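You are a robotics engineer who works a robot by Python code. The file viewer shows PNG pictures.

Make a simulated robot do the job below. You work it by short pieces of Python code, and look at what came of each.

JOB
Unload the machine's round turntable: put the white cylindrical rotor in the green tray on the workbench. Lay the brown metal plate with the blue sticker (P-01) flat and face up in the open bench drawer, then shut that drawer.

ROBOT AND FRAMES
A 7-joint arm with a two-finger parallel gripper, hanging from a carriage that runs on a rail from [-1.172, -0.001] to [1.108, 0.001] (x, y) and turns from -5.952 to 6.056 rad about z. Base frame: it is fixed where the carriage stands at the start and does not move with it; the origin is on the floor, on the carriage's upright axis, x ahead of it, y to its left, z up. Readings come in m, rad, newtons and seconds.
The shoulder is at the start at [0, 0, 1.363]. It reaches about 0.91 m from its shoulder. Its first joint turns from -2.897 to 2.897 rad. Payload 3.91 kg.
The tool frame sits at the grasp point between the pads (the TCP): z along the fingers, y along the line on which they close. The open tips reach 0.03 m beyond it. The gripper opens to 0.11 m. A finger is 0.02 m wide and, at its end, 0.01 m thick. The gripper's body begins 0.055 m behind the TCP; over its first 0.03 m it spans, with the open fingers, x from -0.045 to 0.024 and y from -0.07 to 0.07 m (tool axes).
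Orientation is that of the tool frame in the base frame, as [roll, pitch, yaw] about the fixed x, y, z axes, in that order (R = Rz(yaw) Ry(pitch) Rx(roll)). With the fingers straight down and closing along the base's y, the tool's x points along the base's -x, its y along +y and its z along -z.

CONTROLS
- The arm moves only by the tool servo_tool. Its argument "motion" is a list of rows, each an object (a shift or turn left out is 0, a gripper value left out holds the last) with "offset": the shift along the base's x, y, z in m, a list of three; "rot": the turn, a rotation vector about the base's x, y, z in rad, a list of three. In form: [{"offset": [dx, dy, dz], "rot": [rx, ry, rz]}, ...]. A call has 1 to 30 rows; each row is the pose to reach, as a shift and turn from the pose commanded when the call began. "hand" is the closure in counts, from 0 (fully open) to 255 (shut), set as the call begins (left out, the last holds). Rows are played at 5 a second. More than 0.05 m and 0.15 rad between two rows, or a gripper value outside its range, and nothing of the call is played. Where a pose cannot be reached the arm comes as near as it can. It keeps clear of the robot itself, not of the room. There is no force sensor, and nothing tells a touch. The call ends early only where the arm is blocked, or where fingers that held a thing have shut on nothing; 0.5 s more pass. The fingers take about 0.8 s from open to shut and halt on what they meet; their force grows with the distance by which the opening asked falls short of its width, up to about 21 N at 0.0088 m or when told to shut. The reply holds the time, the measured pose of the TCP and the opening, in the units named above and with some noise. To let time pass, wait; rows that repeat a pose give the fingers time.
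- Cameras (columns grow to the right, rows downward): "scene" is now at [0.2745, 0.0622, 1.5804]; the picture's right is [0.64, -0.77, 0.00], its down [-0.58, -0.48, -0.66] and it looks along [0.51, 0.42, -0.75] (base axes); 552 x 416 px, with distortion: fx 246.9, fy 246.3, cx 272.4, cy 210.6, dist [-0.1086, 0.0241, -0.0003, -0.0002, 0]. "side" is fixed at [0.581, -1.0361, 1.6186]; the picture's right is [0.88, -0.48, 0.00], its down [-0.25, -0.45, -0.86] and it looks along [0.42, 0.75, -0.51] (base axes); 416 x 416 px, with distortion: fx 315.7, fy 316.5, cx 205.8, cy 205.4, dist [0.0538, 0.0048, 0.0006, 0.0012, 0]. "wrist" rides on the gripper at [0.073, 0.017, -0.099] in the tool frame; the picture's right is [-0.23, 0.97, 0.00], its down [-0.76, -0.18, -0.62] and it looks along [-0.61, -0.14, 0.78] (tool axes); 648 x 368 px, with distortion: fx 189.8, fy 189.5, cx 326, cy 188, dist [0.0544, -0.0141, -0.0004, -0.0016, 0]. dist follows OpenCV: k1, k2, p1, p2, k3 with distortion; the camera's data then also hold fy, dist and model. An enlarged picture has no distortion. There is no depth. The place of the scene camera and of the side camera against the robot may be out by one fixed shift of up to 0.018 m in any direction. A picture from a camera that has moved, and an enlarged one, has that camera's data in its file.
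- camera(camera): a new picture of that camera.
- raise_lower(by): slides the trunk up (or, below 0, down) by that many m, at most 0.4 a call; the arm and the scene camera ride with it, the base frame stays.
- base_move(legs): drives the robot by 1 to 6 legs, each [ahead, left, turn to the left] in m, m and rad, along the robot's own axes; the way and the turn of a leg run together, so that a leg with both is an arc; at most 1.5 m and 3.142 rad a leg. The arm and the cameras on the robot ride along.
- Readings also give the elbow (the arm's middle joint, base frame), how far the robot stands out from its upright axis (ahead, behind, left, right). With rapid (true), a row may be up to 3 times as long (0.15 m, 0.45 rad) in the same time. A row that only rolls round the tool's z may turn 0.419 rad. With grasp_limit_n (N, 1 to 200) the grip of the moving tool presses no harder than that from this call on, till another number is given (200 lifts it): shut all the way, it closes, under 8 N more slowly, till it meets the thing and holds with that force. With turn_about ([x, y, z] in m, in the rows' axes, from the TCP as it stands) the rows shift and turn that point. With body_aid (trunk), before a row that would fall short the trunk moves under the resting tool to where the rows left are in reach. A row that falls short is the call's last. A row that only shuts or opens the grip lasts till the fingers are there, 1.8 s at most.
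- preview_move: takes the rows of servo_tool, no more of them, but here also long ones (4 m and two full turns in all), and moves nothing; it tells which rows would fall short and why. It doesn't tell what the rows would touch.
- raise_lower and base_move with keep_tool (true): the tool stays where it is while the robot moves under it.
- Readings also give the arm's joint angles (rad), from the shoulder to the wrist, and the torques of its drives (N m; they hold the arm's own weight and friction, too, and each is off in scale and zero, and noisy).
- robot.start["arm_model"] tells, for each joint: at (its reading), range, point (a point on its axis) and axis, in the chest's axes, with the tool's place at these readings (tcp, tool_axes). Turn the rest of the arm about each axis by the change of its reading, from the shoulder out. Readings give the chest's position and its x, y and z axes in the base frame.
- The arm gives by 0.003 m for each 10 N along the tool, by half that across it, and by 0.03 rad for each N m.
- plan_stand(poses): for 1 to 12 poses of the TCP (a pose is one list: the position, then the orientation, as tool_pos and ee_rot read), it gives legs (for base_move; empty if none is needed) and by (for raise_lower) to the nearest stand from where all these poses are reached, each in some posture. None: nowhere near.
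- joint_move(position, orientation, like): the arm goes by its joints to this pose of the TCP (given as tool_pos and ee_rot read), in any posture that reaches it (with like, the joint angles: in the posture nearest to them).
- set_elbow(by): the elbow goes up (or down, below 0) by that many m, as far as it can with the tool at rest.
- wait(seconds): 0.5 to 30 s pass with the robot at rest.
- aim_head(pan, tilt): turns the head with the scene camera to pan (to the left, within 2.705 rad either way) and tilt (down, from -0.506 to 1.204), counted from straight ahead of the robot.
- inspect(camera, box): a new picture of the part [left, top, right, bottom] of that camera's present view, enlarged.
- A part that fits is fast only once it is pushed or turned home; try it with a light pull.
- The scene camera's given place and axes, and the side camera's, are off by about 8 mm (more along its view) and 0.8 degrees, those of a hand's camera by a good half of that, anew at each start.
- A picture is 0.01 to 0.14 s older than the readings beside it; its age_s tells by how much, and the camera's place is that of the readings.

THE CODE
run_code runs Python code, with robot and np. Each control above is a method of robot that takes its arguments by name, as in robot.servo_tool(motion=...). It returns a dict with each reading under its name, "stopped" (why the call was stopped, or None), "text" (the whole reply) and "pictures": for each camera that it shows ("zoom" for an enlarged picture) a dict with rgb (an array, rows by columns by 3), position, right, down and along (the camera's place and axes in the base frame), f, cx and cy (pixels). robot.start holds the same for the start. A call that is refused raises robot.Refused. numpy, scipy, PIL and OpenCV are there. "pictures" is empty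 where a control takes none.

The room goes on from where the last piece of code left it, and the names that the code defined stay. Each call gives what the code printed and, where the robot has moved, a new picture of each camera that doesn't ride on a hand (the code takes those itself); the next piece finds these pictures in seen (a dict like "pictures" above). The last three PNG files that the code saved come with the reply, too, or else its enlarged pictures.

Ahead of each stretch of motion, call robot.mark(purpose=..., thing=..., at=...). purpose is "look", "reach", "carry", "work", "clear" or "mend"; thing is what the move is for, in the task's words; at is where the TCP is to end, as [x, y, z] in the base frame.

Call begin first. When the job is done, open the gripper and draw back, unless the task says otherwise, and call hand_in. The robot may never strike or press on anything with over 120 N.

Request:
begin()

```text
The code runs in /workdir/runs/start0.
time: 0.0
tool_pos: [0.4088, 0.2834, 1.2621]
ee_rot: [-3.14, -0.001, -3.14]
gripper_width: 0.1103
joint angles: [0.173, 1.419, -1.15, 1.745, 1.485, -2.011, 1.52]
joint torques: [1.95, 19.37, 9.7, -0.48, 0.14, -0.38, 0.17]
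elbow: [0.3587, -0.0256, 1.3228]
trunk travel left (down, up): [-0.285, 0.295]
robot x, y, heading: [0.0013, -0.0034, 0.006]
stands out: [0.453, 0.094, 0.354, 0.094]
chest position: [-0.0002, -0.0014, 1.3626]
chest axes: [[1.0, 0.0, 0.0], [0.0, 1.0, 0.0], [0.0, 0.0, 1.0]]
head pan, tilt: [0.696, 0.848]
at 0 s; pictures: scene, side
```

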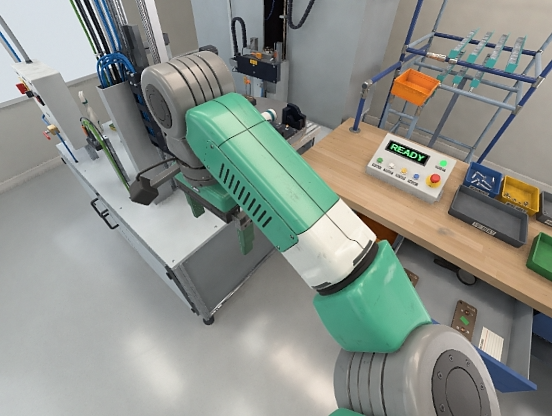

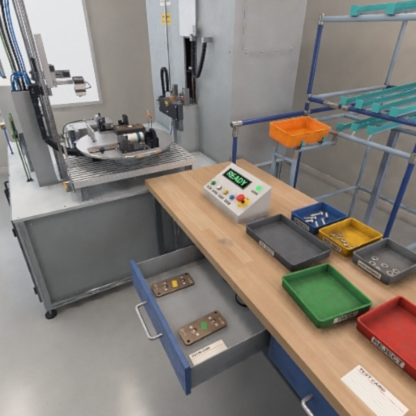

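```python
from PIL import Image
print(robot.start.keys())
print(robot.start['arm_model'])
def sv(p,name,s=1):
    im=Image.fromarray(np.asarray(p['rgb']).astype(np.uint8))
    if s!=1: im=im.resize((int(im.width*s),int(im.height*s)),Image.LANCZOS)
    im.save(name)
r=robot.inspect(camera='side',box=[50,85,200,200]); z1=r['pictures']['zoom']; sv(z1,'z1.png')
print({k:v for k,v in z1.items() if k!='rgb'}, z1['rgb'].shape)
r=robot.inspect(camera='side',box=[120,240,280,400]); z2=r['pictures']['zoom']; sv(z2,'z2.png')
r=robot.camera(camera='wrist'); w0=r['pictures']['wrist']; sv(w0,'w0.png',1.5)
print({k:v for k,v in w0.items() if k!='rgb'})
print(r['text'])
```

```text
dict_keys(['stopped', 'text', 'time', 'tool_pos', 'ee_rot', 'gripper_width', 'joint angles', 'joint torques', 'elbow', 'trunk travel left (down, up)', 'robot x, y, heading', 'stands out', 'chest position', 'chest axes', 'head pan, tilt', 'pictures', 'arm_model'])
{'at': [0.17331, 1.41948, -1.14947, 1.74568, 1.48475, -2.0101, 1.52105], 'range': [[-2.86234, 2.86234], [-1.15192, 2.16421], [-2.56563, 2.56563], [0.03491, 2.56563], [-2.86234, 2.86234], [-2.00713, 2.00713], [-3.00197, 3.00197]], 'point': [[0.0, 0.0, 0.1028], [0.0, 0.0, 0.0], [0.1039, -0.0182, -0.0161], [0.3545, -0.0273, -0.0384], [0.3968, 0.0719, 0.0054], [0.4074, 0.2837, 0.1048], [0.4074, 0.2836, 0.0348]], 'axis': [[0.0, 0.0, -1.0], [-0.1724, -0.985, 0.0], [0.9738, -0.1705, -0.1507], [0.0649, -0.4266, 0.9021], [0.0452, 0.9043, 0.4244], [0.9988, -0.0499, -0.0002], [-0.0003, -0.0009, -1.0]], 'slides': [False, False, False, False, False, False, False], 'tcp': [0.4074, 0.2835, -0.1002], 'tool_axes': [[-1.0, 0.0001, 0.0003], [0.0001, 1.0, -0.0009], [-0.0003, -0.0009, -1.0]]}
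{'position': array([ 0.581 , -1.0361,  1.6186]), 'right': array([ 0.8759, -0.4826,  0.    ]), 'down': array([-0.2453, -0.4452, -0.8612]), 'along': array([ 0.4156,  0.7542, -0.5083]), 'f': 885.6, 'cx': 432.1, 'cy': 382.7, 'age_s': 0.053} (416, 416, 3)
{'position': array([0.3342, 0.3001, 1.3617]), 'right': array([ 2.264e-01,  9.740e-01, -3.000e-04]), 'down': array([ 0.7614, -0.1768,  0.6237]), 'along': array([ 0.6075, -0.1415, -0.7816]), 'f': 189.8, 'cx': 326.0, 'cy': 188.0, 'fy': 189.5, 'dist': array([ 0.0544, -0.0141, -0.0004, -0.0016,  0.    ]), 'model': 'radial', 'age_s': 0.041}
taken
at 0 s; pictures: z1.png, z2.png, w0.png
```

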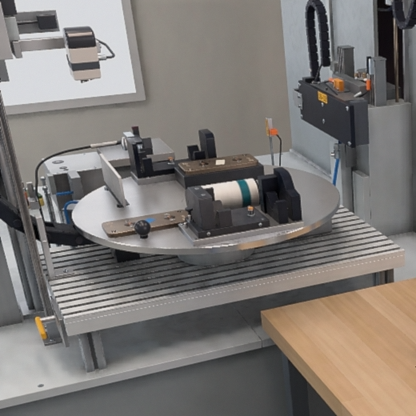

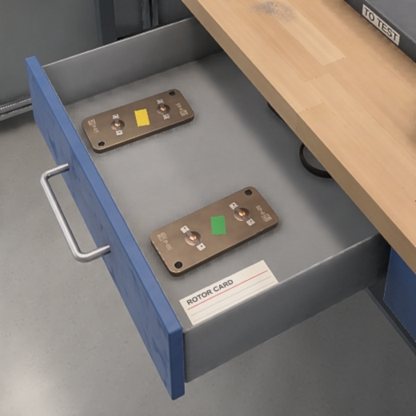

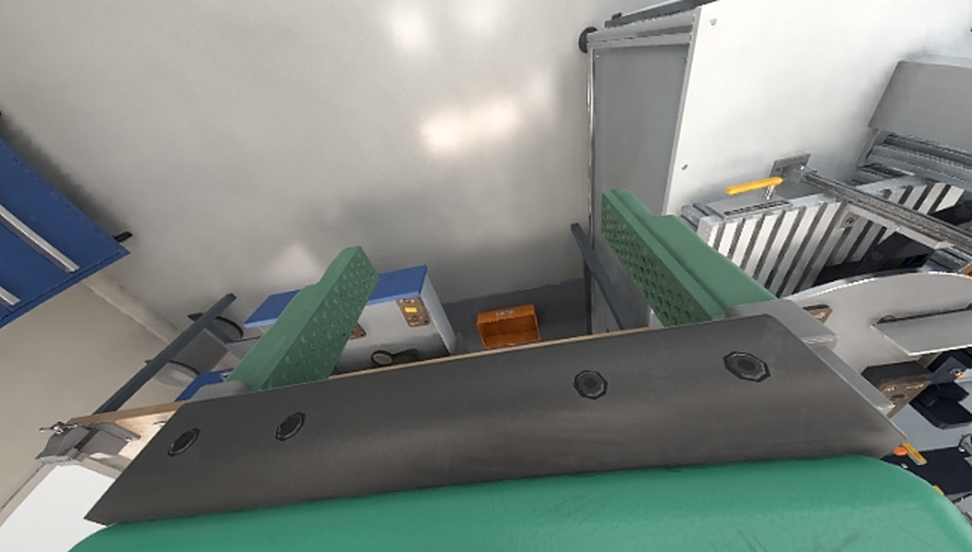

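```python
r=robot.inspect(camera='side',box=[78,112,148,182]); z3=r['pictures']['zoom']; sv(z3,'z1.png',2.2)
r=robot.inspect(camera='side',box=[102,104,172,174]); z4=r['pictures']['zoom']; sv(z4,'z2.png',2.2)
r=robot.inspect(camera='scene',box=[200,50,340,190]); z5=r['pictures']['zoom']; sv(z5,'z3.png',2)
```

```text
at 0 s; pictures: z1.png, z2.png, z3.png
```

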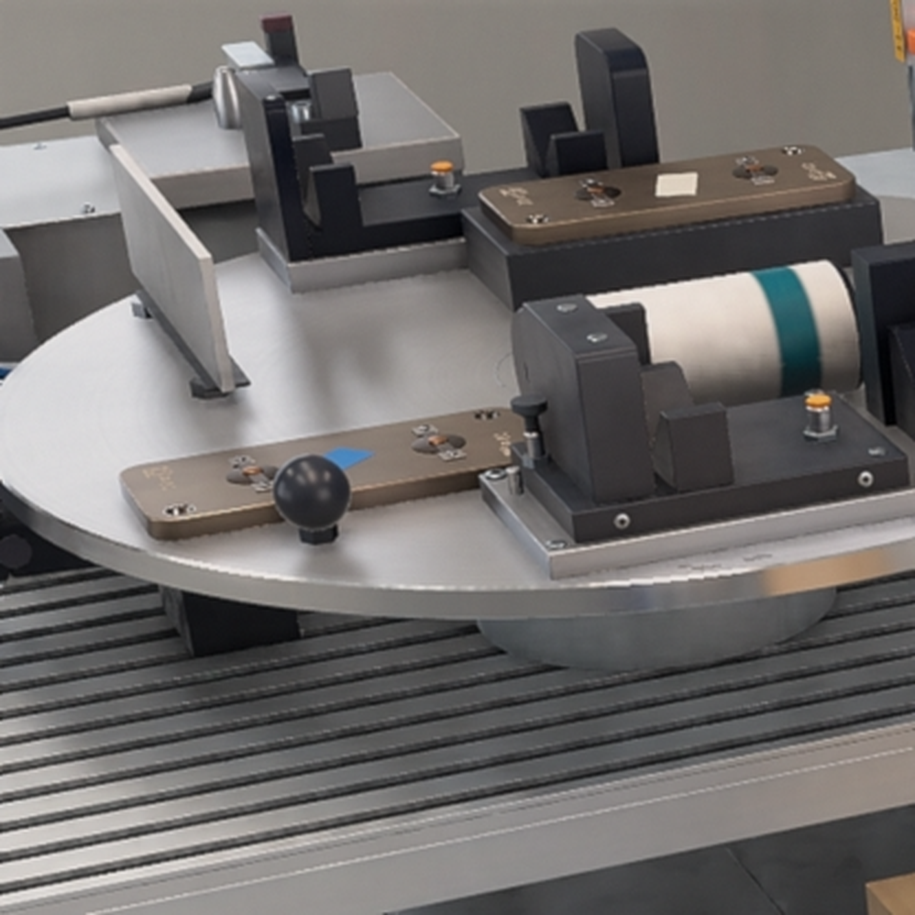

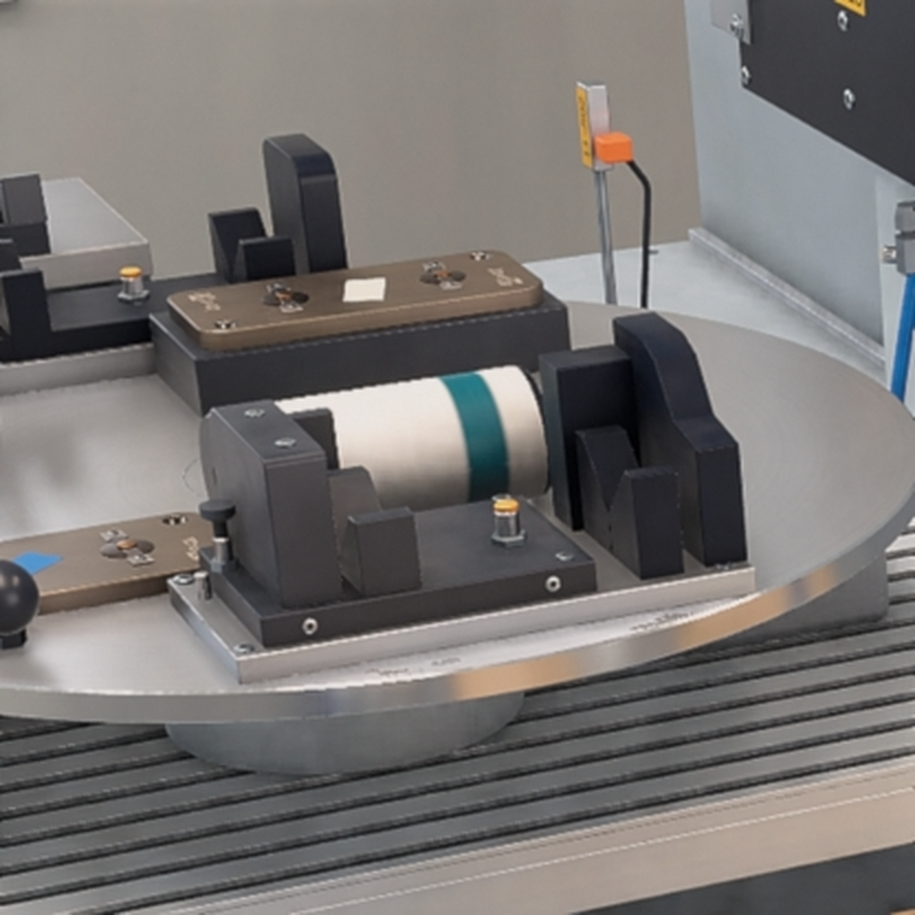

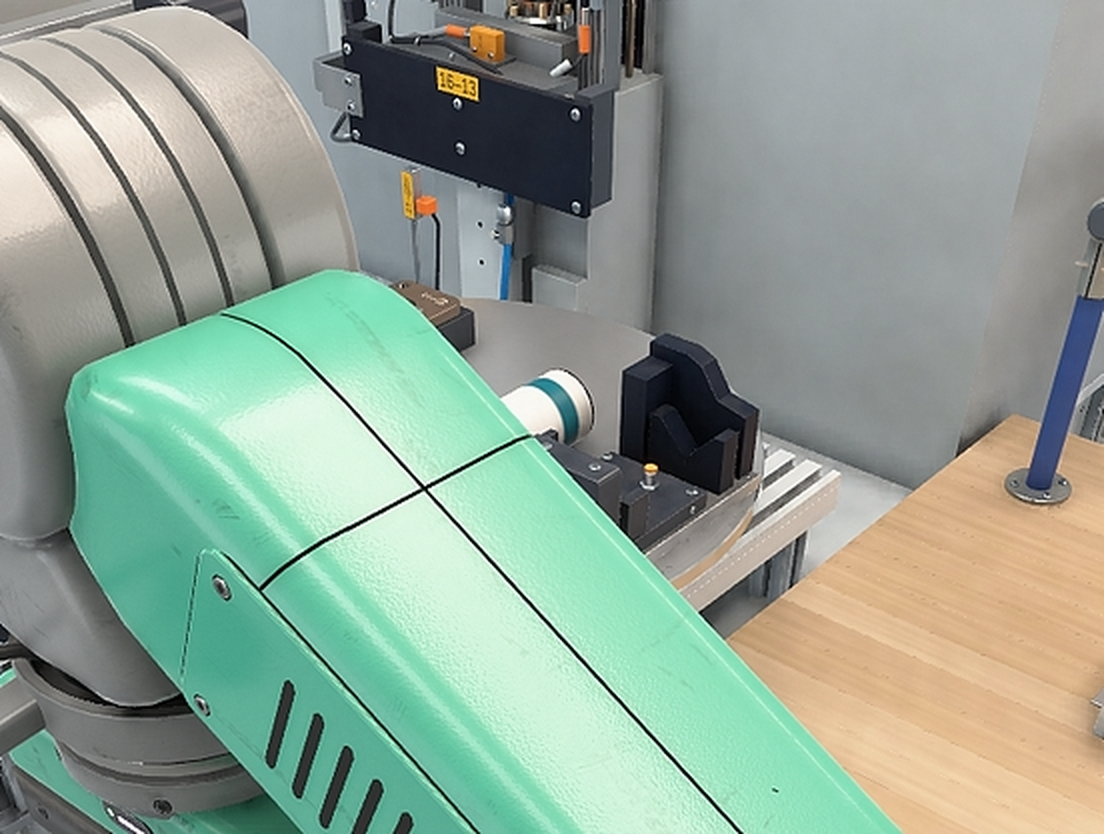

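```python
import cv2
from scipy.spatial.transform import Rotation as Rot
def ray(p,u,v,s=1):
    if s!=1: u=(u+.5)/s-.5; v=(v+.5)/s-.5
    fx=p['f']; fy=p.get('fy',fx)
    if 'dist' in p and p['dist'] is not None:
        K=np.array([[fx,0,p['cx']],[0,fy,p['cy']],[0,0,1.]])
        x,y=cv2.undistortPointsIter(np.array([[[u,v]]],float),K,np.array(p['dist'],float),None,None,(3,100,1e-9))[0,0]
    else: x=(u-p['cx'])/fx; y=(v-p['cy'])/fy
    d=np.array(p['right'])*x+np.array(p['down'])*y+np.array(p['along'])
    return np.array(p['position'],float),d/np.linalg.norm(d)
def onz(p,u,v,z,s=1):
    o,d=ray(p,u,v,s); return o+d*(z-o[2])/d[2]
def tri(*rays):
    A=np.zeros((3,3));b=np.zeros(3)
    for o,d in rays:
        M=np.eye(3)-np.outer(d,d);A+=M;b+=M@o
    x=np.linalg.solve(A,b)
    return x.round(4),[round(float(np.linalg.norm(np.cross(x-o,d))),4) for o,d in rays]
def proj(p,X,s=1):
    X=np.atleast_2d(np.array(X,float))-p['position']
    c=np.stack([X@p['right'],X@p['down'],X@p['along']],1)
    fx=p['f']; fy=p.get('fy',fx)
    K=np.array([[fx,0,p['cx']],[0,fy,p['cy']],[0,0,1.]])
    d=np.array(p['dist'],float) if 'dist' in p else np.zeros(5)
    uv=cv2.projectPoints(c,np.zeros(3),np.zeros(3),K,d)[0][:,0]
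    return (uv+.5)*s-.5
np.set_printoptions(precision=4,suppress=True)
print('orange sensor',tri(ray(z4,506,504,2.2),ray(z5,650,467,2)))
print('orange box',tri(ray(z4,614,147,2.2),ray(z5,427,205,2)))
print('bench corner', tri(ray(z1,261,311),ray(z5,650,467,2)))
print('rotor band top',tri(ray(z4,462,376,2.2),ray(z5,545,381,2)))
print('screw',tri(ray(z4,286,442,2.2),ray(z5,595,467,2)))
r=robot.inspect(camera='scene',box=[392,240,552,400]); z6=r['pictures']['zoom']; sv(z6,'z1.png',2)
r=robot.inspect(camera='scene',box=[352,100,552,300]); z7=r['pictures']['zoom']; sv(z7,'z2.png',2)
r=robot.inspect(camera='side',box=[190,150,400,360]); z8=r['pictures']['zoom']; sv(z8,'z3.png',2.2)
```

```text
orange sensor (array([1.0939, 0.6608, 1.0101]), [0.0011, 0.0011])
orange box (array([1.31  , 1.1095, 1.0359]), [0.003, 0.003])
bench corner (array([1.126 , 0.6789, 0.8731]), [0.1027, 0.1027])
rotor band top (array([1.1201, 0.7929, 1.0275]), [0.0024, 0.0024])
screw (array([0.9969, 0.6393, 1.0598]), [0.001, 0.001])
at 0 s; pictures: z1.png, z2.png, z3.png
```

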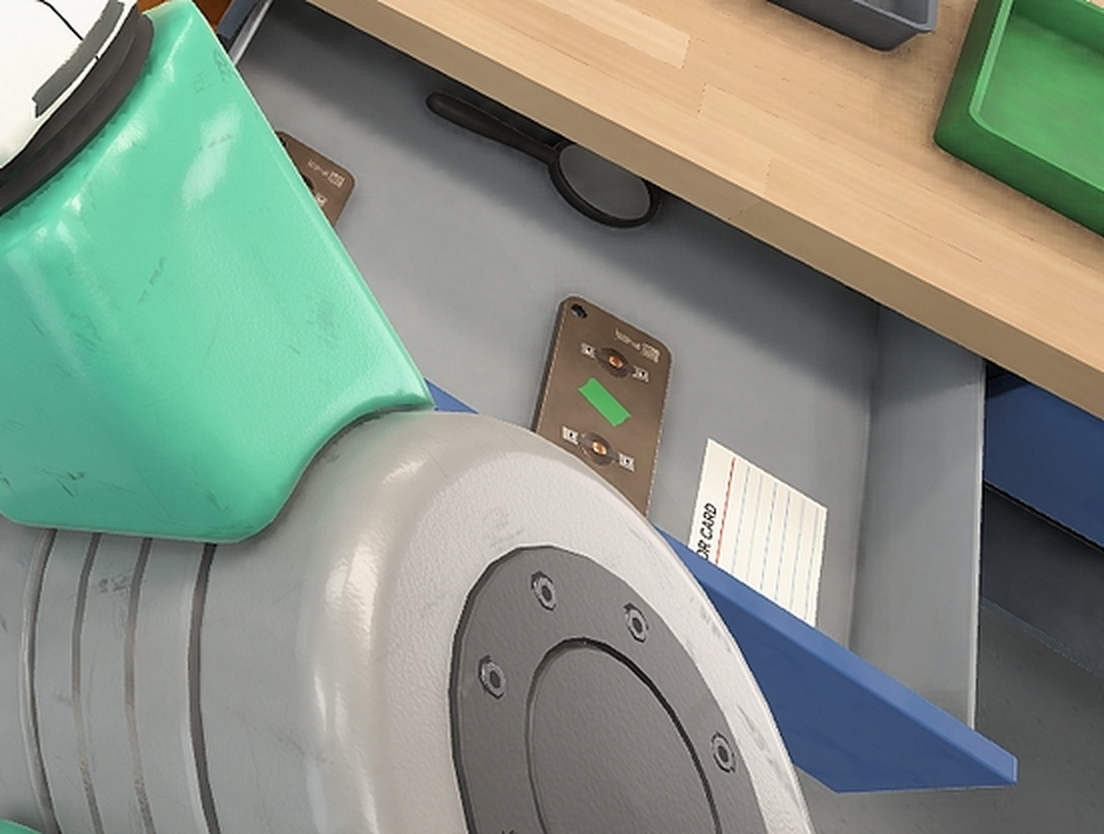

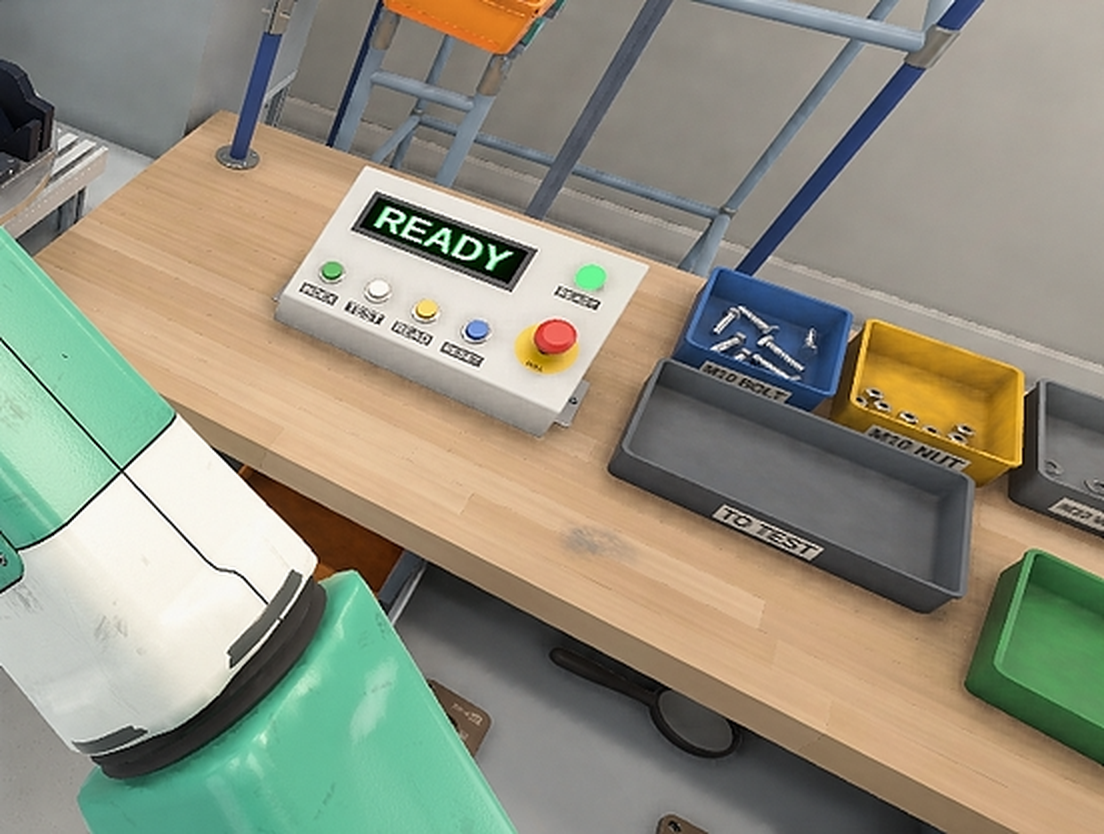

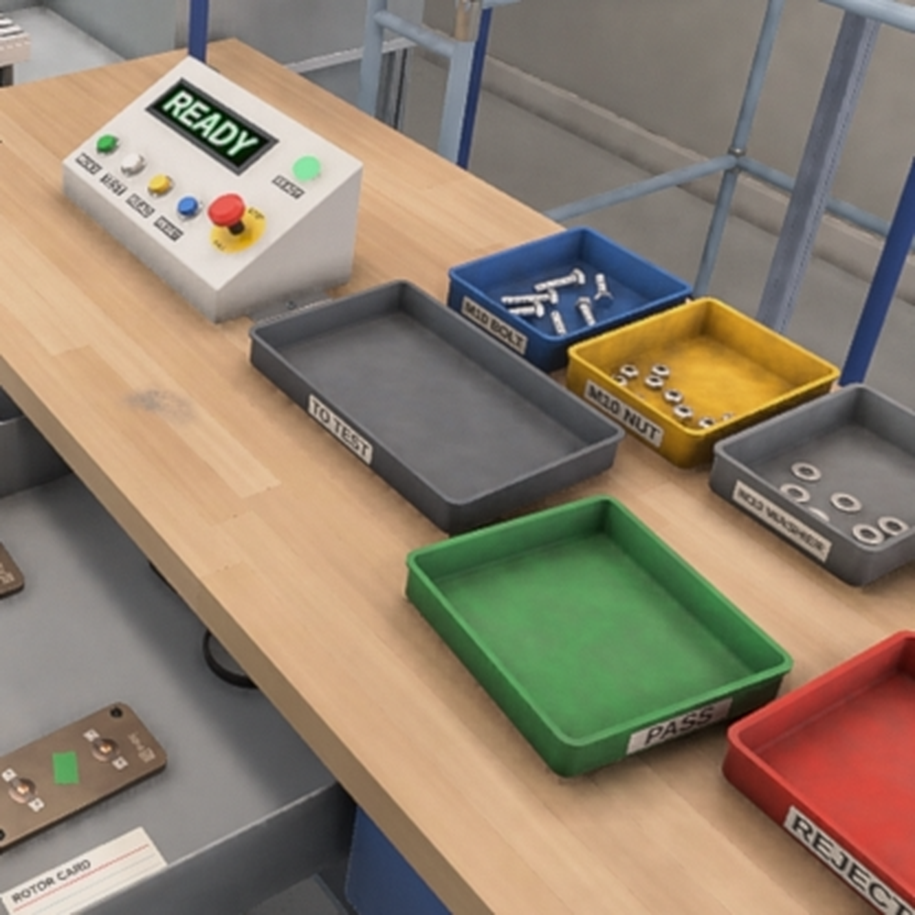

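```python
print('green sticker',tri(ray(z2,218,225),ray(z6,604,402,2)))
print('hole',tri(ray(z2,248,192),ray(z6,579,311,2)))
print('card corner',tri(ray(z2,264,260),ray(z6,709,438,2)))
print('drawer front top corner',tri(ray(z2,181,330),ray(z6,1016,759,2)),tri(ray(z2,169,334),ray(z6,1016,782,2)))
print('stain',tri(ray(z8,160,403,2.2),ray(z7,596,542,2)))
print('green lamp',tri(ray(z8,307,167,2.2),ray(z7,591,277,2)))
print('green btn',tri(ray(z8,106,143,2.2),ray(z7,331,270,2)))
print('tray corner (far)',tri(ray(z8,607,497,2.2),ray(z7,1033,551,2)))
print('tray corner (near)',tri(ray(z8,409,556,2.2),ray(z7,969,686,2)))
print('bench far corner',tri(ray(z8,236,39,2.2),ray(z7,220,111,2)))
print('plank',tri(ray(z8,278,485,2.2),ray(z7,763,600,2)))
```

```text
green sticker (array([ 0.9539, -0.3424,  0.6379]), [0.0018, 0.0018])
hole (array([ 1.0215, -0.3117,  0.6371]), [0.0019, 0.0019])
card corner (array([ 0.9857, -0.4165,  0.6267]), [0.0021, 0.0021])
drawer front top corner (array([ 0.8095, -0.5229,  0.7463]), [0.0006, 0.0006]) (array([ 0.7951, -0.5218,  0.7482]), [0.0007, 0.0007])
stain (array([ 1.182 , -0.1183,  0.7912]), [0.0013, 0.0013])
green lamp (array([1.4506, 0.0196, 0.9203]), [0.0019, 0.0019])
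green btn (array([1.3499, 0.279 , 0.8622]), [0.0004, 0.0004])
tray corner (far) (array([ 1.4176, -0.4562,  0.8272]), [0.003, 0.003])
tray corner (near) (array([ 1.2206, -0.4268,  0.8123]), [0.0138, 0.0138])
bench far corner (array([1.8072, 0.6561, 0.7721]), [0.0011, 0.0011])
plank (array([ 1.2138, -0.2703,  0.7887]), [0.0003, 0.0003])
at 0 s; pictures: none, as the robot has not moved
```

```python
for n,uv in dict(a=(404,553),b=(610,494),c=(798,662),d=(566,750)).items(): print('tray',n,onz(z8,*uv,0.83,2.2))
for uv in [(26,58),(36,56),(181,330),(169,334)]: print('front',onz(z2,*uv,0.747))
for uv in [(182,0),(415,245)]: print('bench edge top?',onz(z2,*uv,0.79))
for uv in [(0,333),(480,915)]: print('bench edge top',onz(z8,*uv,0.79,2.2))
for uv in [(81,119),(178,88),(196,117),(96,154)]: print('yellow plate',onz(z2,*uv,0.637))
for uv in [(149,233),(252,184),(280,219),(173,276)]: print('green plate',onz(z2,*uv,0.637))
for z in (0.68,0.69,0.70):
  print('handle',z,[onz(z2,*uv,z) for uv in [(67,167),(44,177),(80,258),(108,249)]])
for z in (0.96,0.97,0.98):
  print('blue plate',z,[onz(z3,*uv,z,2.2) for uv in [(118,468),(152,525),(505,404),(347,457)]])
  print('rotor',[onz(z4,*uv,z+0.03,2.2) for uv in [(215,455),(535,430)]])
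side0=robot.start['pictures']['side']; sc0=robot.start['pictures']['scene']
r=robot.inspect(camera='side',box=[0,0,208,208]); z9=r['pictures']['zoom']; sv(z9,'z1.png',2.4)
r=robot.inspect(camera='scene',box=[0,0,320,240]); z10=r['pictures']['zoom']; sv(z10,'z2.png',2)
r=robot.inspect(camera='wrist',box=[448,100,648,368]); z11=r['pictures']['zoom']; sv(z11,'z3.png',2)
```

```text
tray a [ 1.2223 -0.4256  0.83  ]
tray b [ 1.4241 -0.4545  0.83  ]
tray c [ 1.401  -0.6555  0.83  ]
tray d [ 1.1917 -0.6305  0.83  ]
front [0.7978 0.0136 0.747 ]
front [0.8134 0.0106 0.747 ]
front [ 0.8099 -0.523   0.747 ]
front [ 0.7961 -0.5208  0.747 ]
bench edge top? [ 1.062  -0.0202  0.79  ]
bench edge top? [ 1.0874 -0.586   0.79  ]
bench edge top [1.1009 0.0694 0.79  ]
bench edge top [ 1.0772 -0.6776  0.79  ]
yellow plate [ 0.8584 -0.047   0.637 ]
yellow plate [ 1.0315 -0.0575  0.637 ]
yellow plate [ 1.0268 -0.1345  0.637 ]
yellow plate [ 0.8522 -0.1305  0.637 ]
green plate [ 0.8639 -0.3055  0.637 ]
green plate [ 1.0365 -0.3002  0.637 ]
green plate [ 1.0393 -0.3747  0.637 ]
green plate [ 0.8636 -0.3839  0.637 ]
handle 0.68 [array([ 0.7936, -0.1733,  0.68  ]), array([ 0.7578, -0.1752,  0.68  ]), array([ 0.7559, -0.3294,  0.68  ]), array([ 0.7933, -0.3343,  0.68  ])]
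handle 0.69 [array([ 0.7913, -0.1825,  0.69  ]), array([ 0.756 , -0.1843,  0.69  ]), array([ 0.754, -0.337,  0.69 ]), array([ 0.7911, -0.3418,  0.69  ])]
handle 0.7 [array([ 0.7891, -0.1917,  0.7   ]), array([ 0.7541, -0.1935,  0.7   ]), array([ 0.7522, -0.3445,  0.7   ]), array([ 0.7888, -0.3493,  0.7   ])]
blue plate 0.96 [array([0.8287, 0.8613, 0.96  ]), array([0.8276, 0.7816, 0.96  ]), array([1.0041, 0.8615, 0.96  ]), array([0.9224, 0.8258, 0.96  ])]
rotor [array([1.0136, 0.8433, 0.99  ]), array([1.1551, 0.8062, 0.99  ])]
blue plate 0.97 [array([0.825 , 0.8325, 0.97  ]), array([0.8238, 0.754 , 0.97  ]), array([0.9977, 0.8327, 0.97  ]), array([0.9172, 0.7975, 0.97  ])]
rotor [array([1.0067, 0.8134, 1.    ]), array([1.146 , 0.7769, 1.    ])]
blue plate 0.98 [array([0.8212, 0.8036, 0.98  ]), array([0.8201, 0.7264, 0.98  ]), array([0.9913, 0.8039, 0.98  ]), array([0.912 , 0.7693, 0.98  ])]
rotor [array([0.9998, 0.7835, 1.01  ]), array([1.1368, 0.7476, 1.01  ])]
at 0 s; pictures: z1.png, z2.png, z3.png
```

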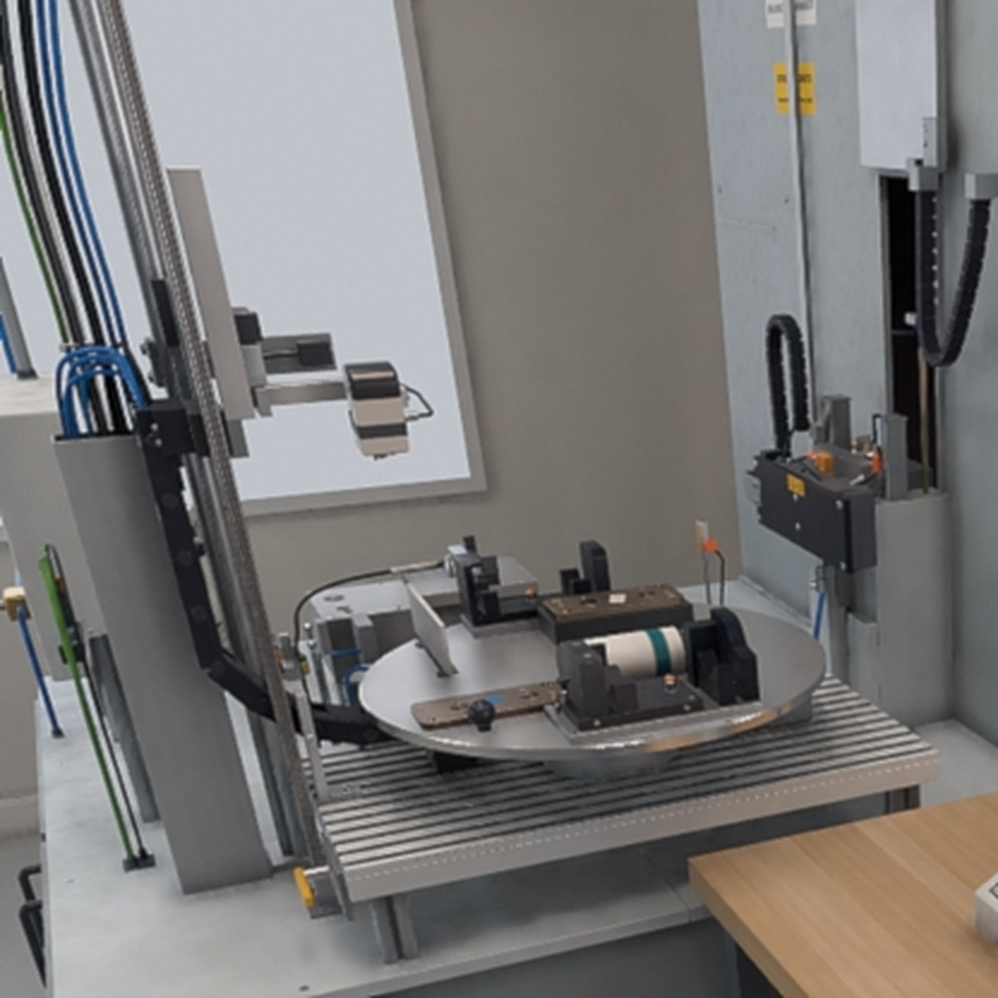

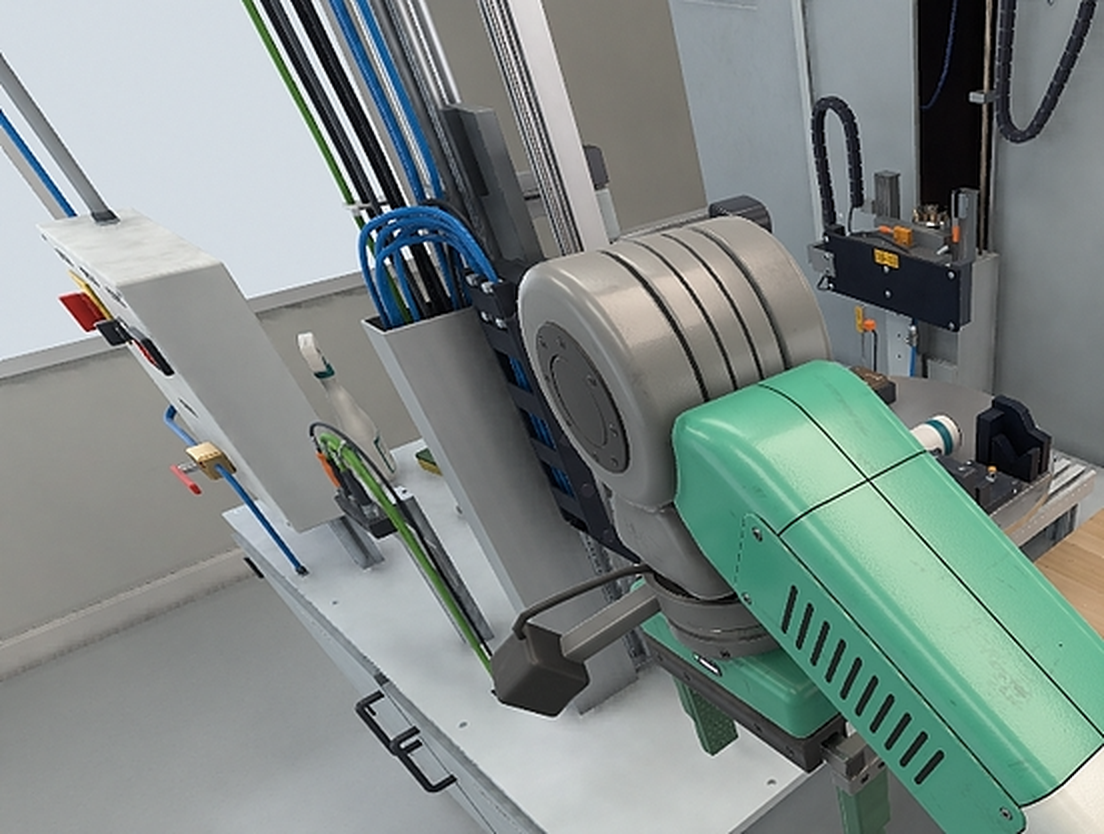

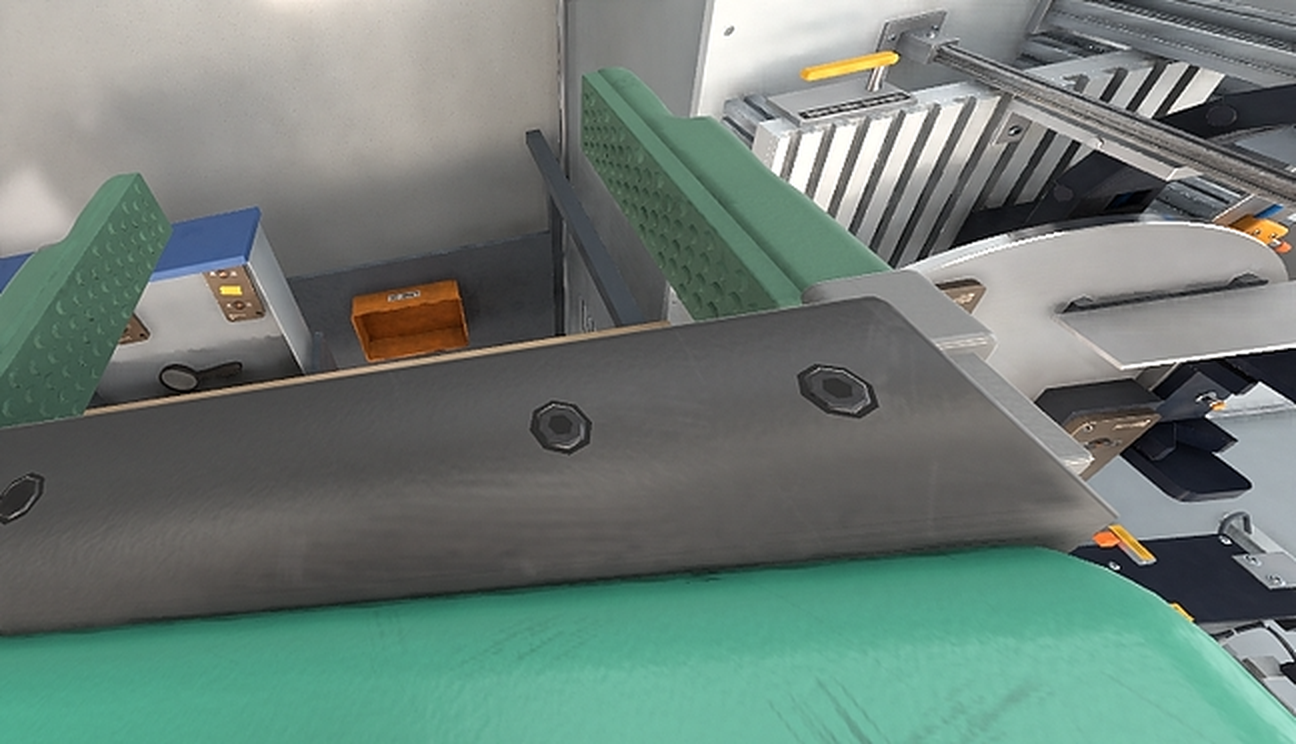

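```python
print('plate corner',tri(ray(z3,120,468,2.2),ray(z11,984,286,2)))
print('divider top near',tri(ray(z3,208,255,2.2),ray(z11,1055,316,2)))
print('divider top far',tri(ray(z3,115,146,2.2),ray(z11,1122,368,2)))
print('orange box',tri(ray(z4,614,147,2.2),ray(z5,427,205,2),ray(z11,1104,541,2)))
print('yellow sticker',tri(ray(z2,142,117),ray(z11,231,290,2)))
print('rod base',tri(ray(z9,318,870,2.4),ray(z11,938,50,2)))
print('overhang head',tri(ray(z9,370,366,2.4),ray(z10,738,201,2)))
print('column top corner',tri(ray(z9,53,438,2.4),ray(z10,384,332,2)))
print('16-13 label',tri(ray(z9,795,485,2.4),ray(z10,886,259,2)))
print('black plate near-bottom corner',tri(ray(z9,843,566,2.4),ray(z10,952,325,2)))
print('pole top',tri(ray(side0,236,123),ray(sc0,367,85)))
print('orange bin corner',tri(ray(side0,298,136),ray(sc0,424,96)),tri(ray(side0,270,123),ray(sc0,394,81)))
print('rack joint',tri(ray(side0,308,97),ray(sc0,405,50)))
AM=robot.start['arm_model']
q0=np.array(AM['at']); PT=np.array(AM['point']); AX=np.array(AM['axis']); AX/=np.linalg.norm(AX,axis=1)[:,None]; RG=np.array(AM['range'])
TCP0=np.array(AM['tcp']); RT0=np.array(AM['tool_axes']).T
def fk(q):
    R=np.eye(3);t=np.zeros(3);pts=[]
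    for i in range(7):
        pts.append(R@PT[i]+t)
        Ri=Rot.from_rotvec(AX[i]*(q[i]-q0[i])).as_matrix()
        t=t+R@(PT[i]-Ri@PT[i]);R=R@Ri
    return R@TCP0+t,R@RT0,np.array(pts)
for q4 in (0.035,0.1,0.2,0.3,0.4,0.5,0.6,0.8):
    q=q0.copy();q[3]=q4;print(q4,np.linalg.norm(fk(q)[2][5]))
```

```text
plate corner (array([0.8226, 0.8044, 0.9808]), [0.0013, 0.0013])
divider top near (array([0.8777, 0.8796, 1.0193]), [0.0257, 0.0257])
divider top far (array([0.8473, 0.848 , 1.0896]), [0.0166, 0.0166])
orange box (array([1.3021, 1.0922, 1.0468]), [0.0088, 0.0062, 0.0105])
yellow sticker (array([ 0.939 , -0.1133,  0.6586]), [0.0015, 0.0015])
rod base (array([0.6821, 0.8761, 0.762 ]), [0.004, 0.004])
overhang head (array([0.8532, 0.8295, 1.3514]), [0.0045, 0.0045])
column top corner (array([0.5343, 1.0329, 1.269 ]), [0.0012, 0.0012])
16-13 label (array([1.4979, 1.241 , 1.0745]), [0.0029, 0.0029])
black plate near-bottom corner (array([1.4978, 1.0705, 0.9915]), [0.0034, 0.0034])
pole top (array([1.6598, 0.5446, 1.0684]), [0.0035, 0.0035])
orange bin corner (array([1.9156, 0.2792, 1.0169]), [0.0086, 0.0086]) (array([1.8502, 0.4579, 1.0637]), [0.0026, 0.0026])
rack joint (array([2.2177, 0.5429, 1.1552]), [0.0074, 0.0074])
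0.035 0.7012677603712092
0.1 0.7029343944008702
0.2 0.7040487653168463
0.3 0.7034038242398574
0.4 0.7010011844091297
0.5 0.6968468557666845
0.6 0.6909512300640054
0.8 0.6739993982950586
at 0 s; pictures: none, as the robot has not moved
```

```python
robot.mark(purpose='reach',thing='white cylindrical rotor',at=[1.41,0.28,1.26])
r=robot.base_move(legs=[[1.0,0,0]]);print(r['text'])
r=robot.aim_head(pan=1.8,tilt=0.68);print(r['text'])
r=robot.camera(camera='scene'); s1=r['pictures']['scene']; sv(s1,'z1.png',2)
print({k:v for k,v in s1.items() if k!='rgb'})
```

```text
time: 5.1
tool_pos: [1.4294, 0.2814, 1.2633]
ee_rot: [-3.141, 0.001, 3.133]
gripper_width: 0.1103
joint angles: [0.173, 1.419, -1.15, 1.745, 1.485, -2.011, 1.52]
joint torques: [1.77, 19.34, 9.54, -0.58, 0.21, -0.32, 0.16]
elbow: [1.3721, -0.03, 1.3236]
trunk travel left (down, up): [-0.285, 0.295]
robot x, y, heading: [1.0201, -0.0024, -0.01]
stands out: [0.454, 0.094, 0.354, 0.094]
chest position: [1.0198, -0.0001, 1.3625]
chest axes: [[1.0, -0.008, 0.0005], [0.008, 1.0, 0.0], [-0.0005, 0.0001, 1.0]]
head pan, tilt: [0.696, 0.848]
time: 6.9
tool_pos: [1.4282, 0.2807, 1.2615]
ee_rot: [-3.141, 0.001, 3.133]
gripper_width: 0.1103
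joint angles: [0.173, 1.419, -1.15, 1.745, 1.485, -2.011, 1.52]
joint torques: [1.98, 19.52, 9.71, -0.43, 0.15, -0.31, 0.17]
elbow: [1.3727, -0.0283, 1.3212]
trunk travel left (down, up): [-0.285, 0.295]
robot x, y, heading: [1.0196, -0.0024, -0.01]
stands out: [0.453, 0.094, 0.354, 0.094]
chest position: [1.0188, 0.0003, 1.3633]
chest axes: [[1.0, -0.008, 0.0], [0.008, 1.0, 0.0], [0.0, 0.0, 1.0]]
head pan, tilt: [1.799, 0.681]
{'position': array([1.1957, 0.1043, 1.5977]), 'right': array([0.9759, 0.2181, 0.    ]), 'down': array([ 0.1372, -0.6138, -0.7774]), 'along': array([-0.1696,  0.7587, -0.629 ]), 'f': 246.9, 'cx': 272.4, 'cy': 210.6, 'fy': 246.3, 'dist': array([-0.1086,  0.0241, -0.0003, -0.0002,  0.    ]), 'model': 'radial', 'age_s': 0.035}
at 7 s; pictures: scene, side, z1.png
```

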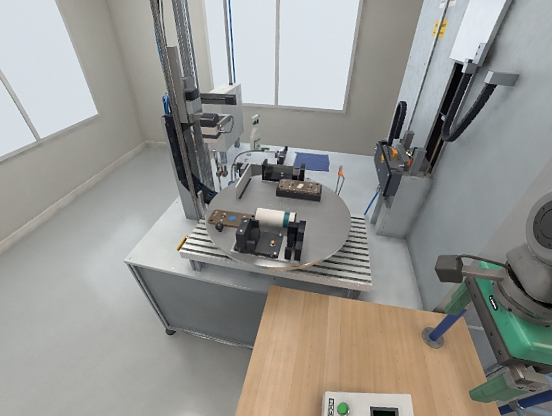

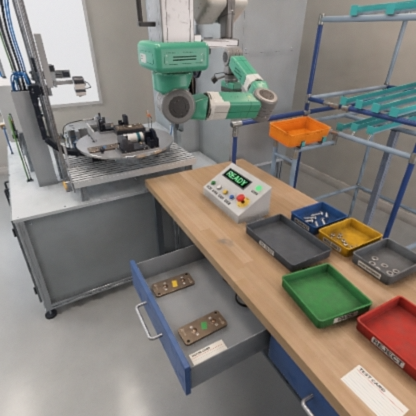

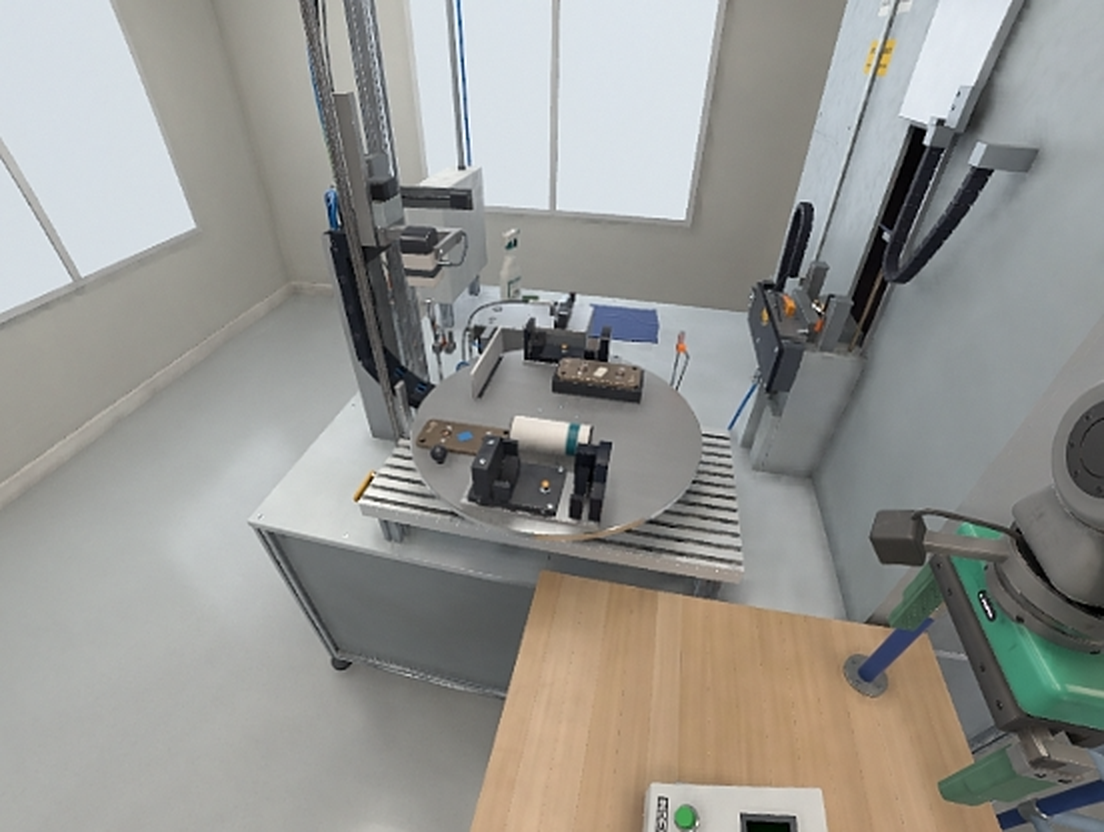

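```python
r=robot.inspect(camera='scene',box=[195,155,360,279]); a1=r['pictures']['zoom']; sv(a1,'z1.png',2)
r=robot.inspect(camera='scene',box=[226,195,318,264]); a2=r['pictures']['zoom']; sv(a2,'z2.png',2)
r=robot.inspect(camera='scene',box=[190,185,282,254]); a3=r['pictures']['zoom']; sv(a3,'z3.png',2)
```

```text
at 7 s; pictures: z1.png, z2.png, z3.png
```

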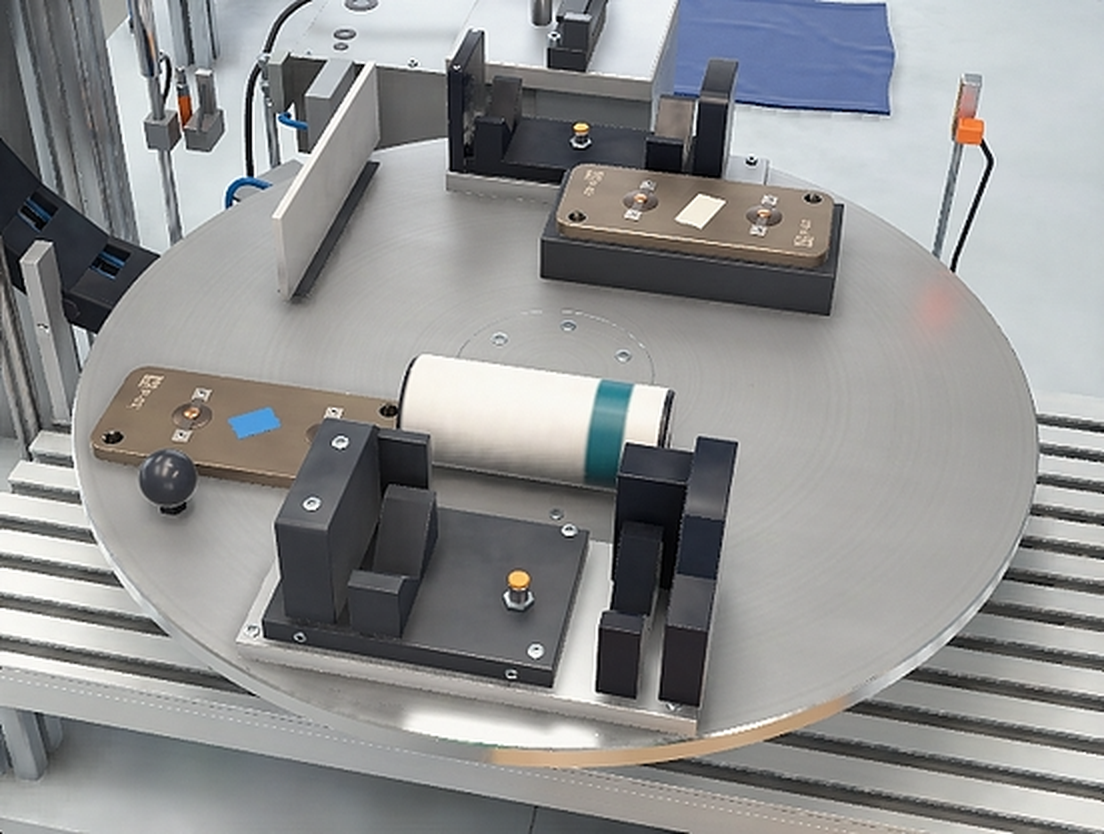

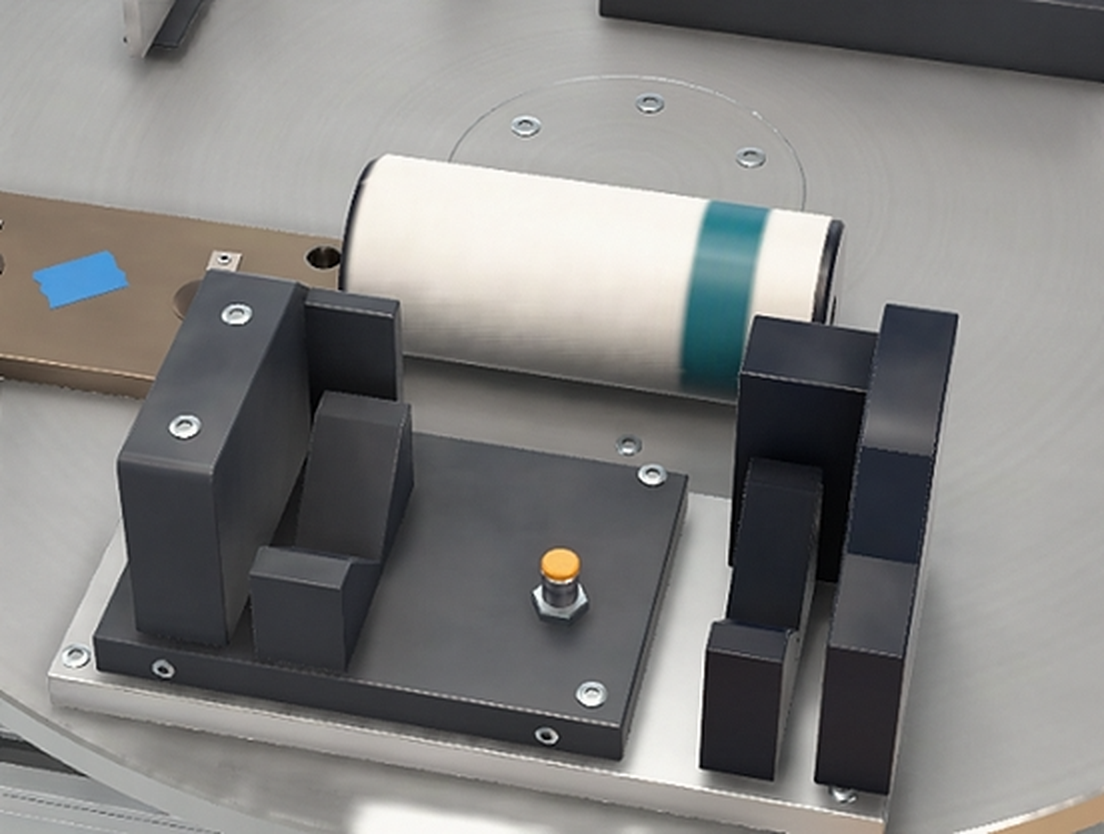

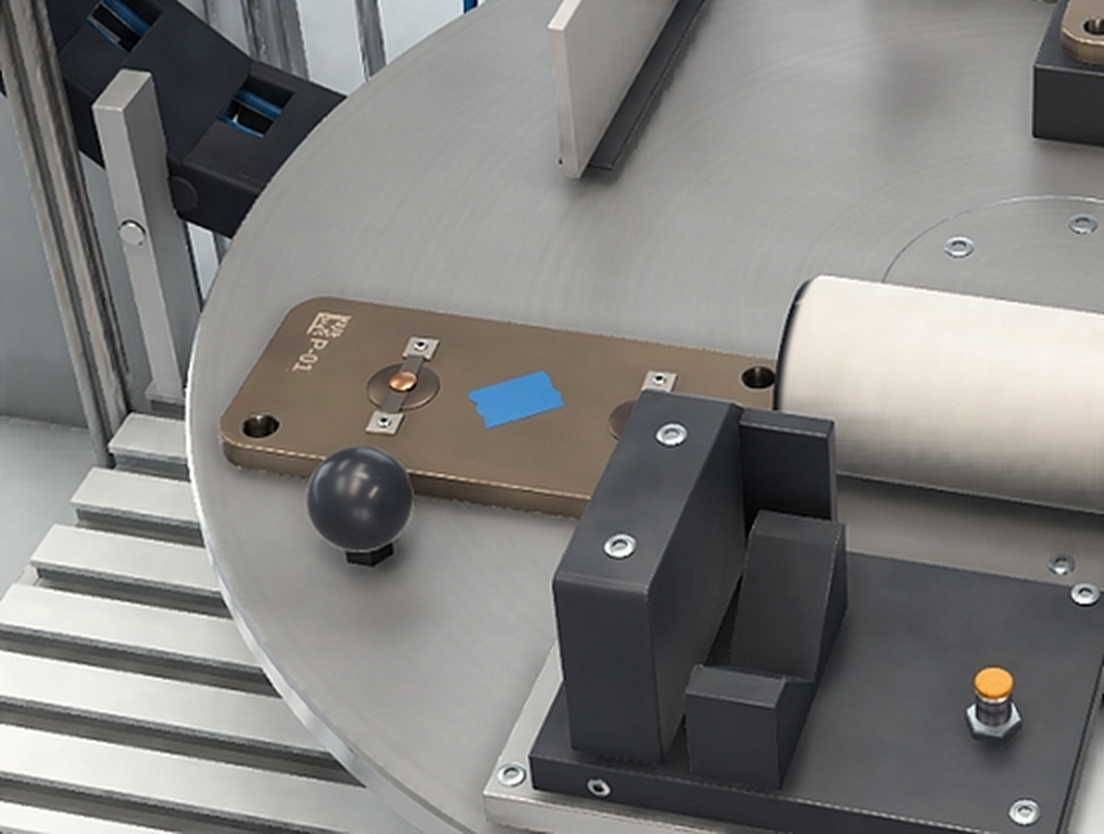

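```python
r=robot.inspect(camera='scene',box=[412,250,552,416]); a4=r['pictures']['zoom']; sv(a4,'z1.png',2)
r=robot.camera(camera='wrist'); w1=r['pictures']['wrist']; sv(w1,'z2.png',2)
r=robot.inspect(camera='scene',box=[150,50,310,170]); a5=r['pictures']['zoom']; sv(a5,'z3.png',2)
print(r.keys())
```

```text
dict_keys(['stopped', 'text', '3.16 times; it has an f, cx and cy of its own', 'pictures'])
at 7 s; pictures: z1.png, z2.png, z3.png
```

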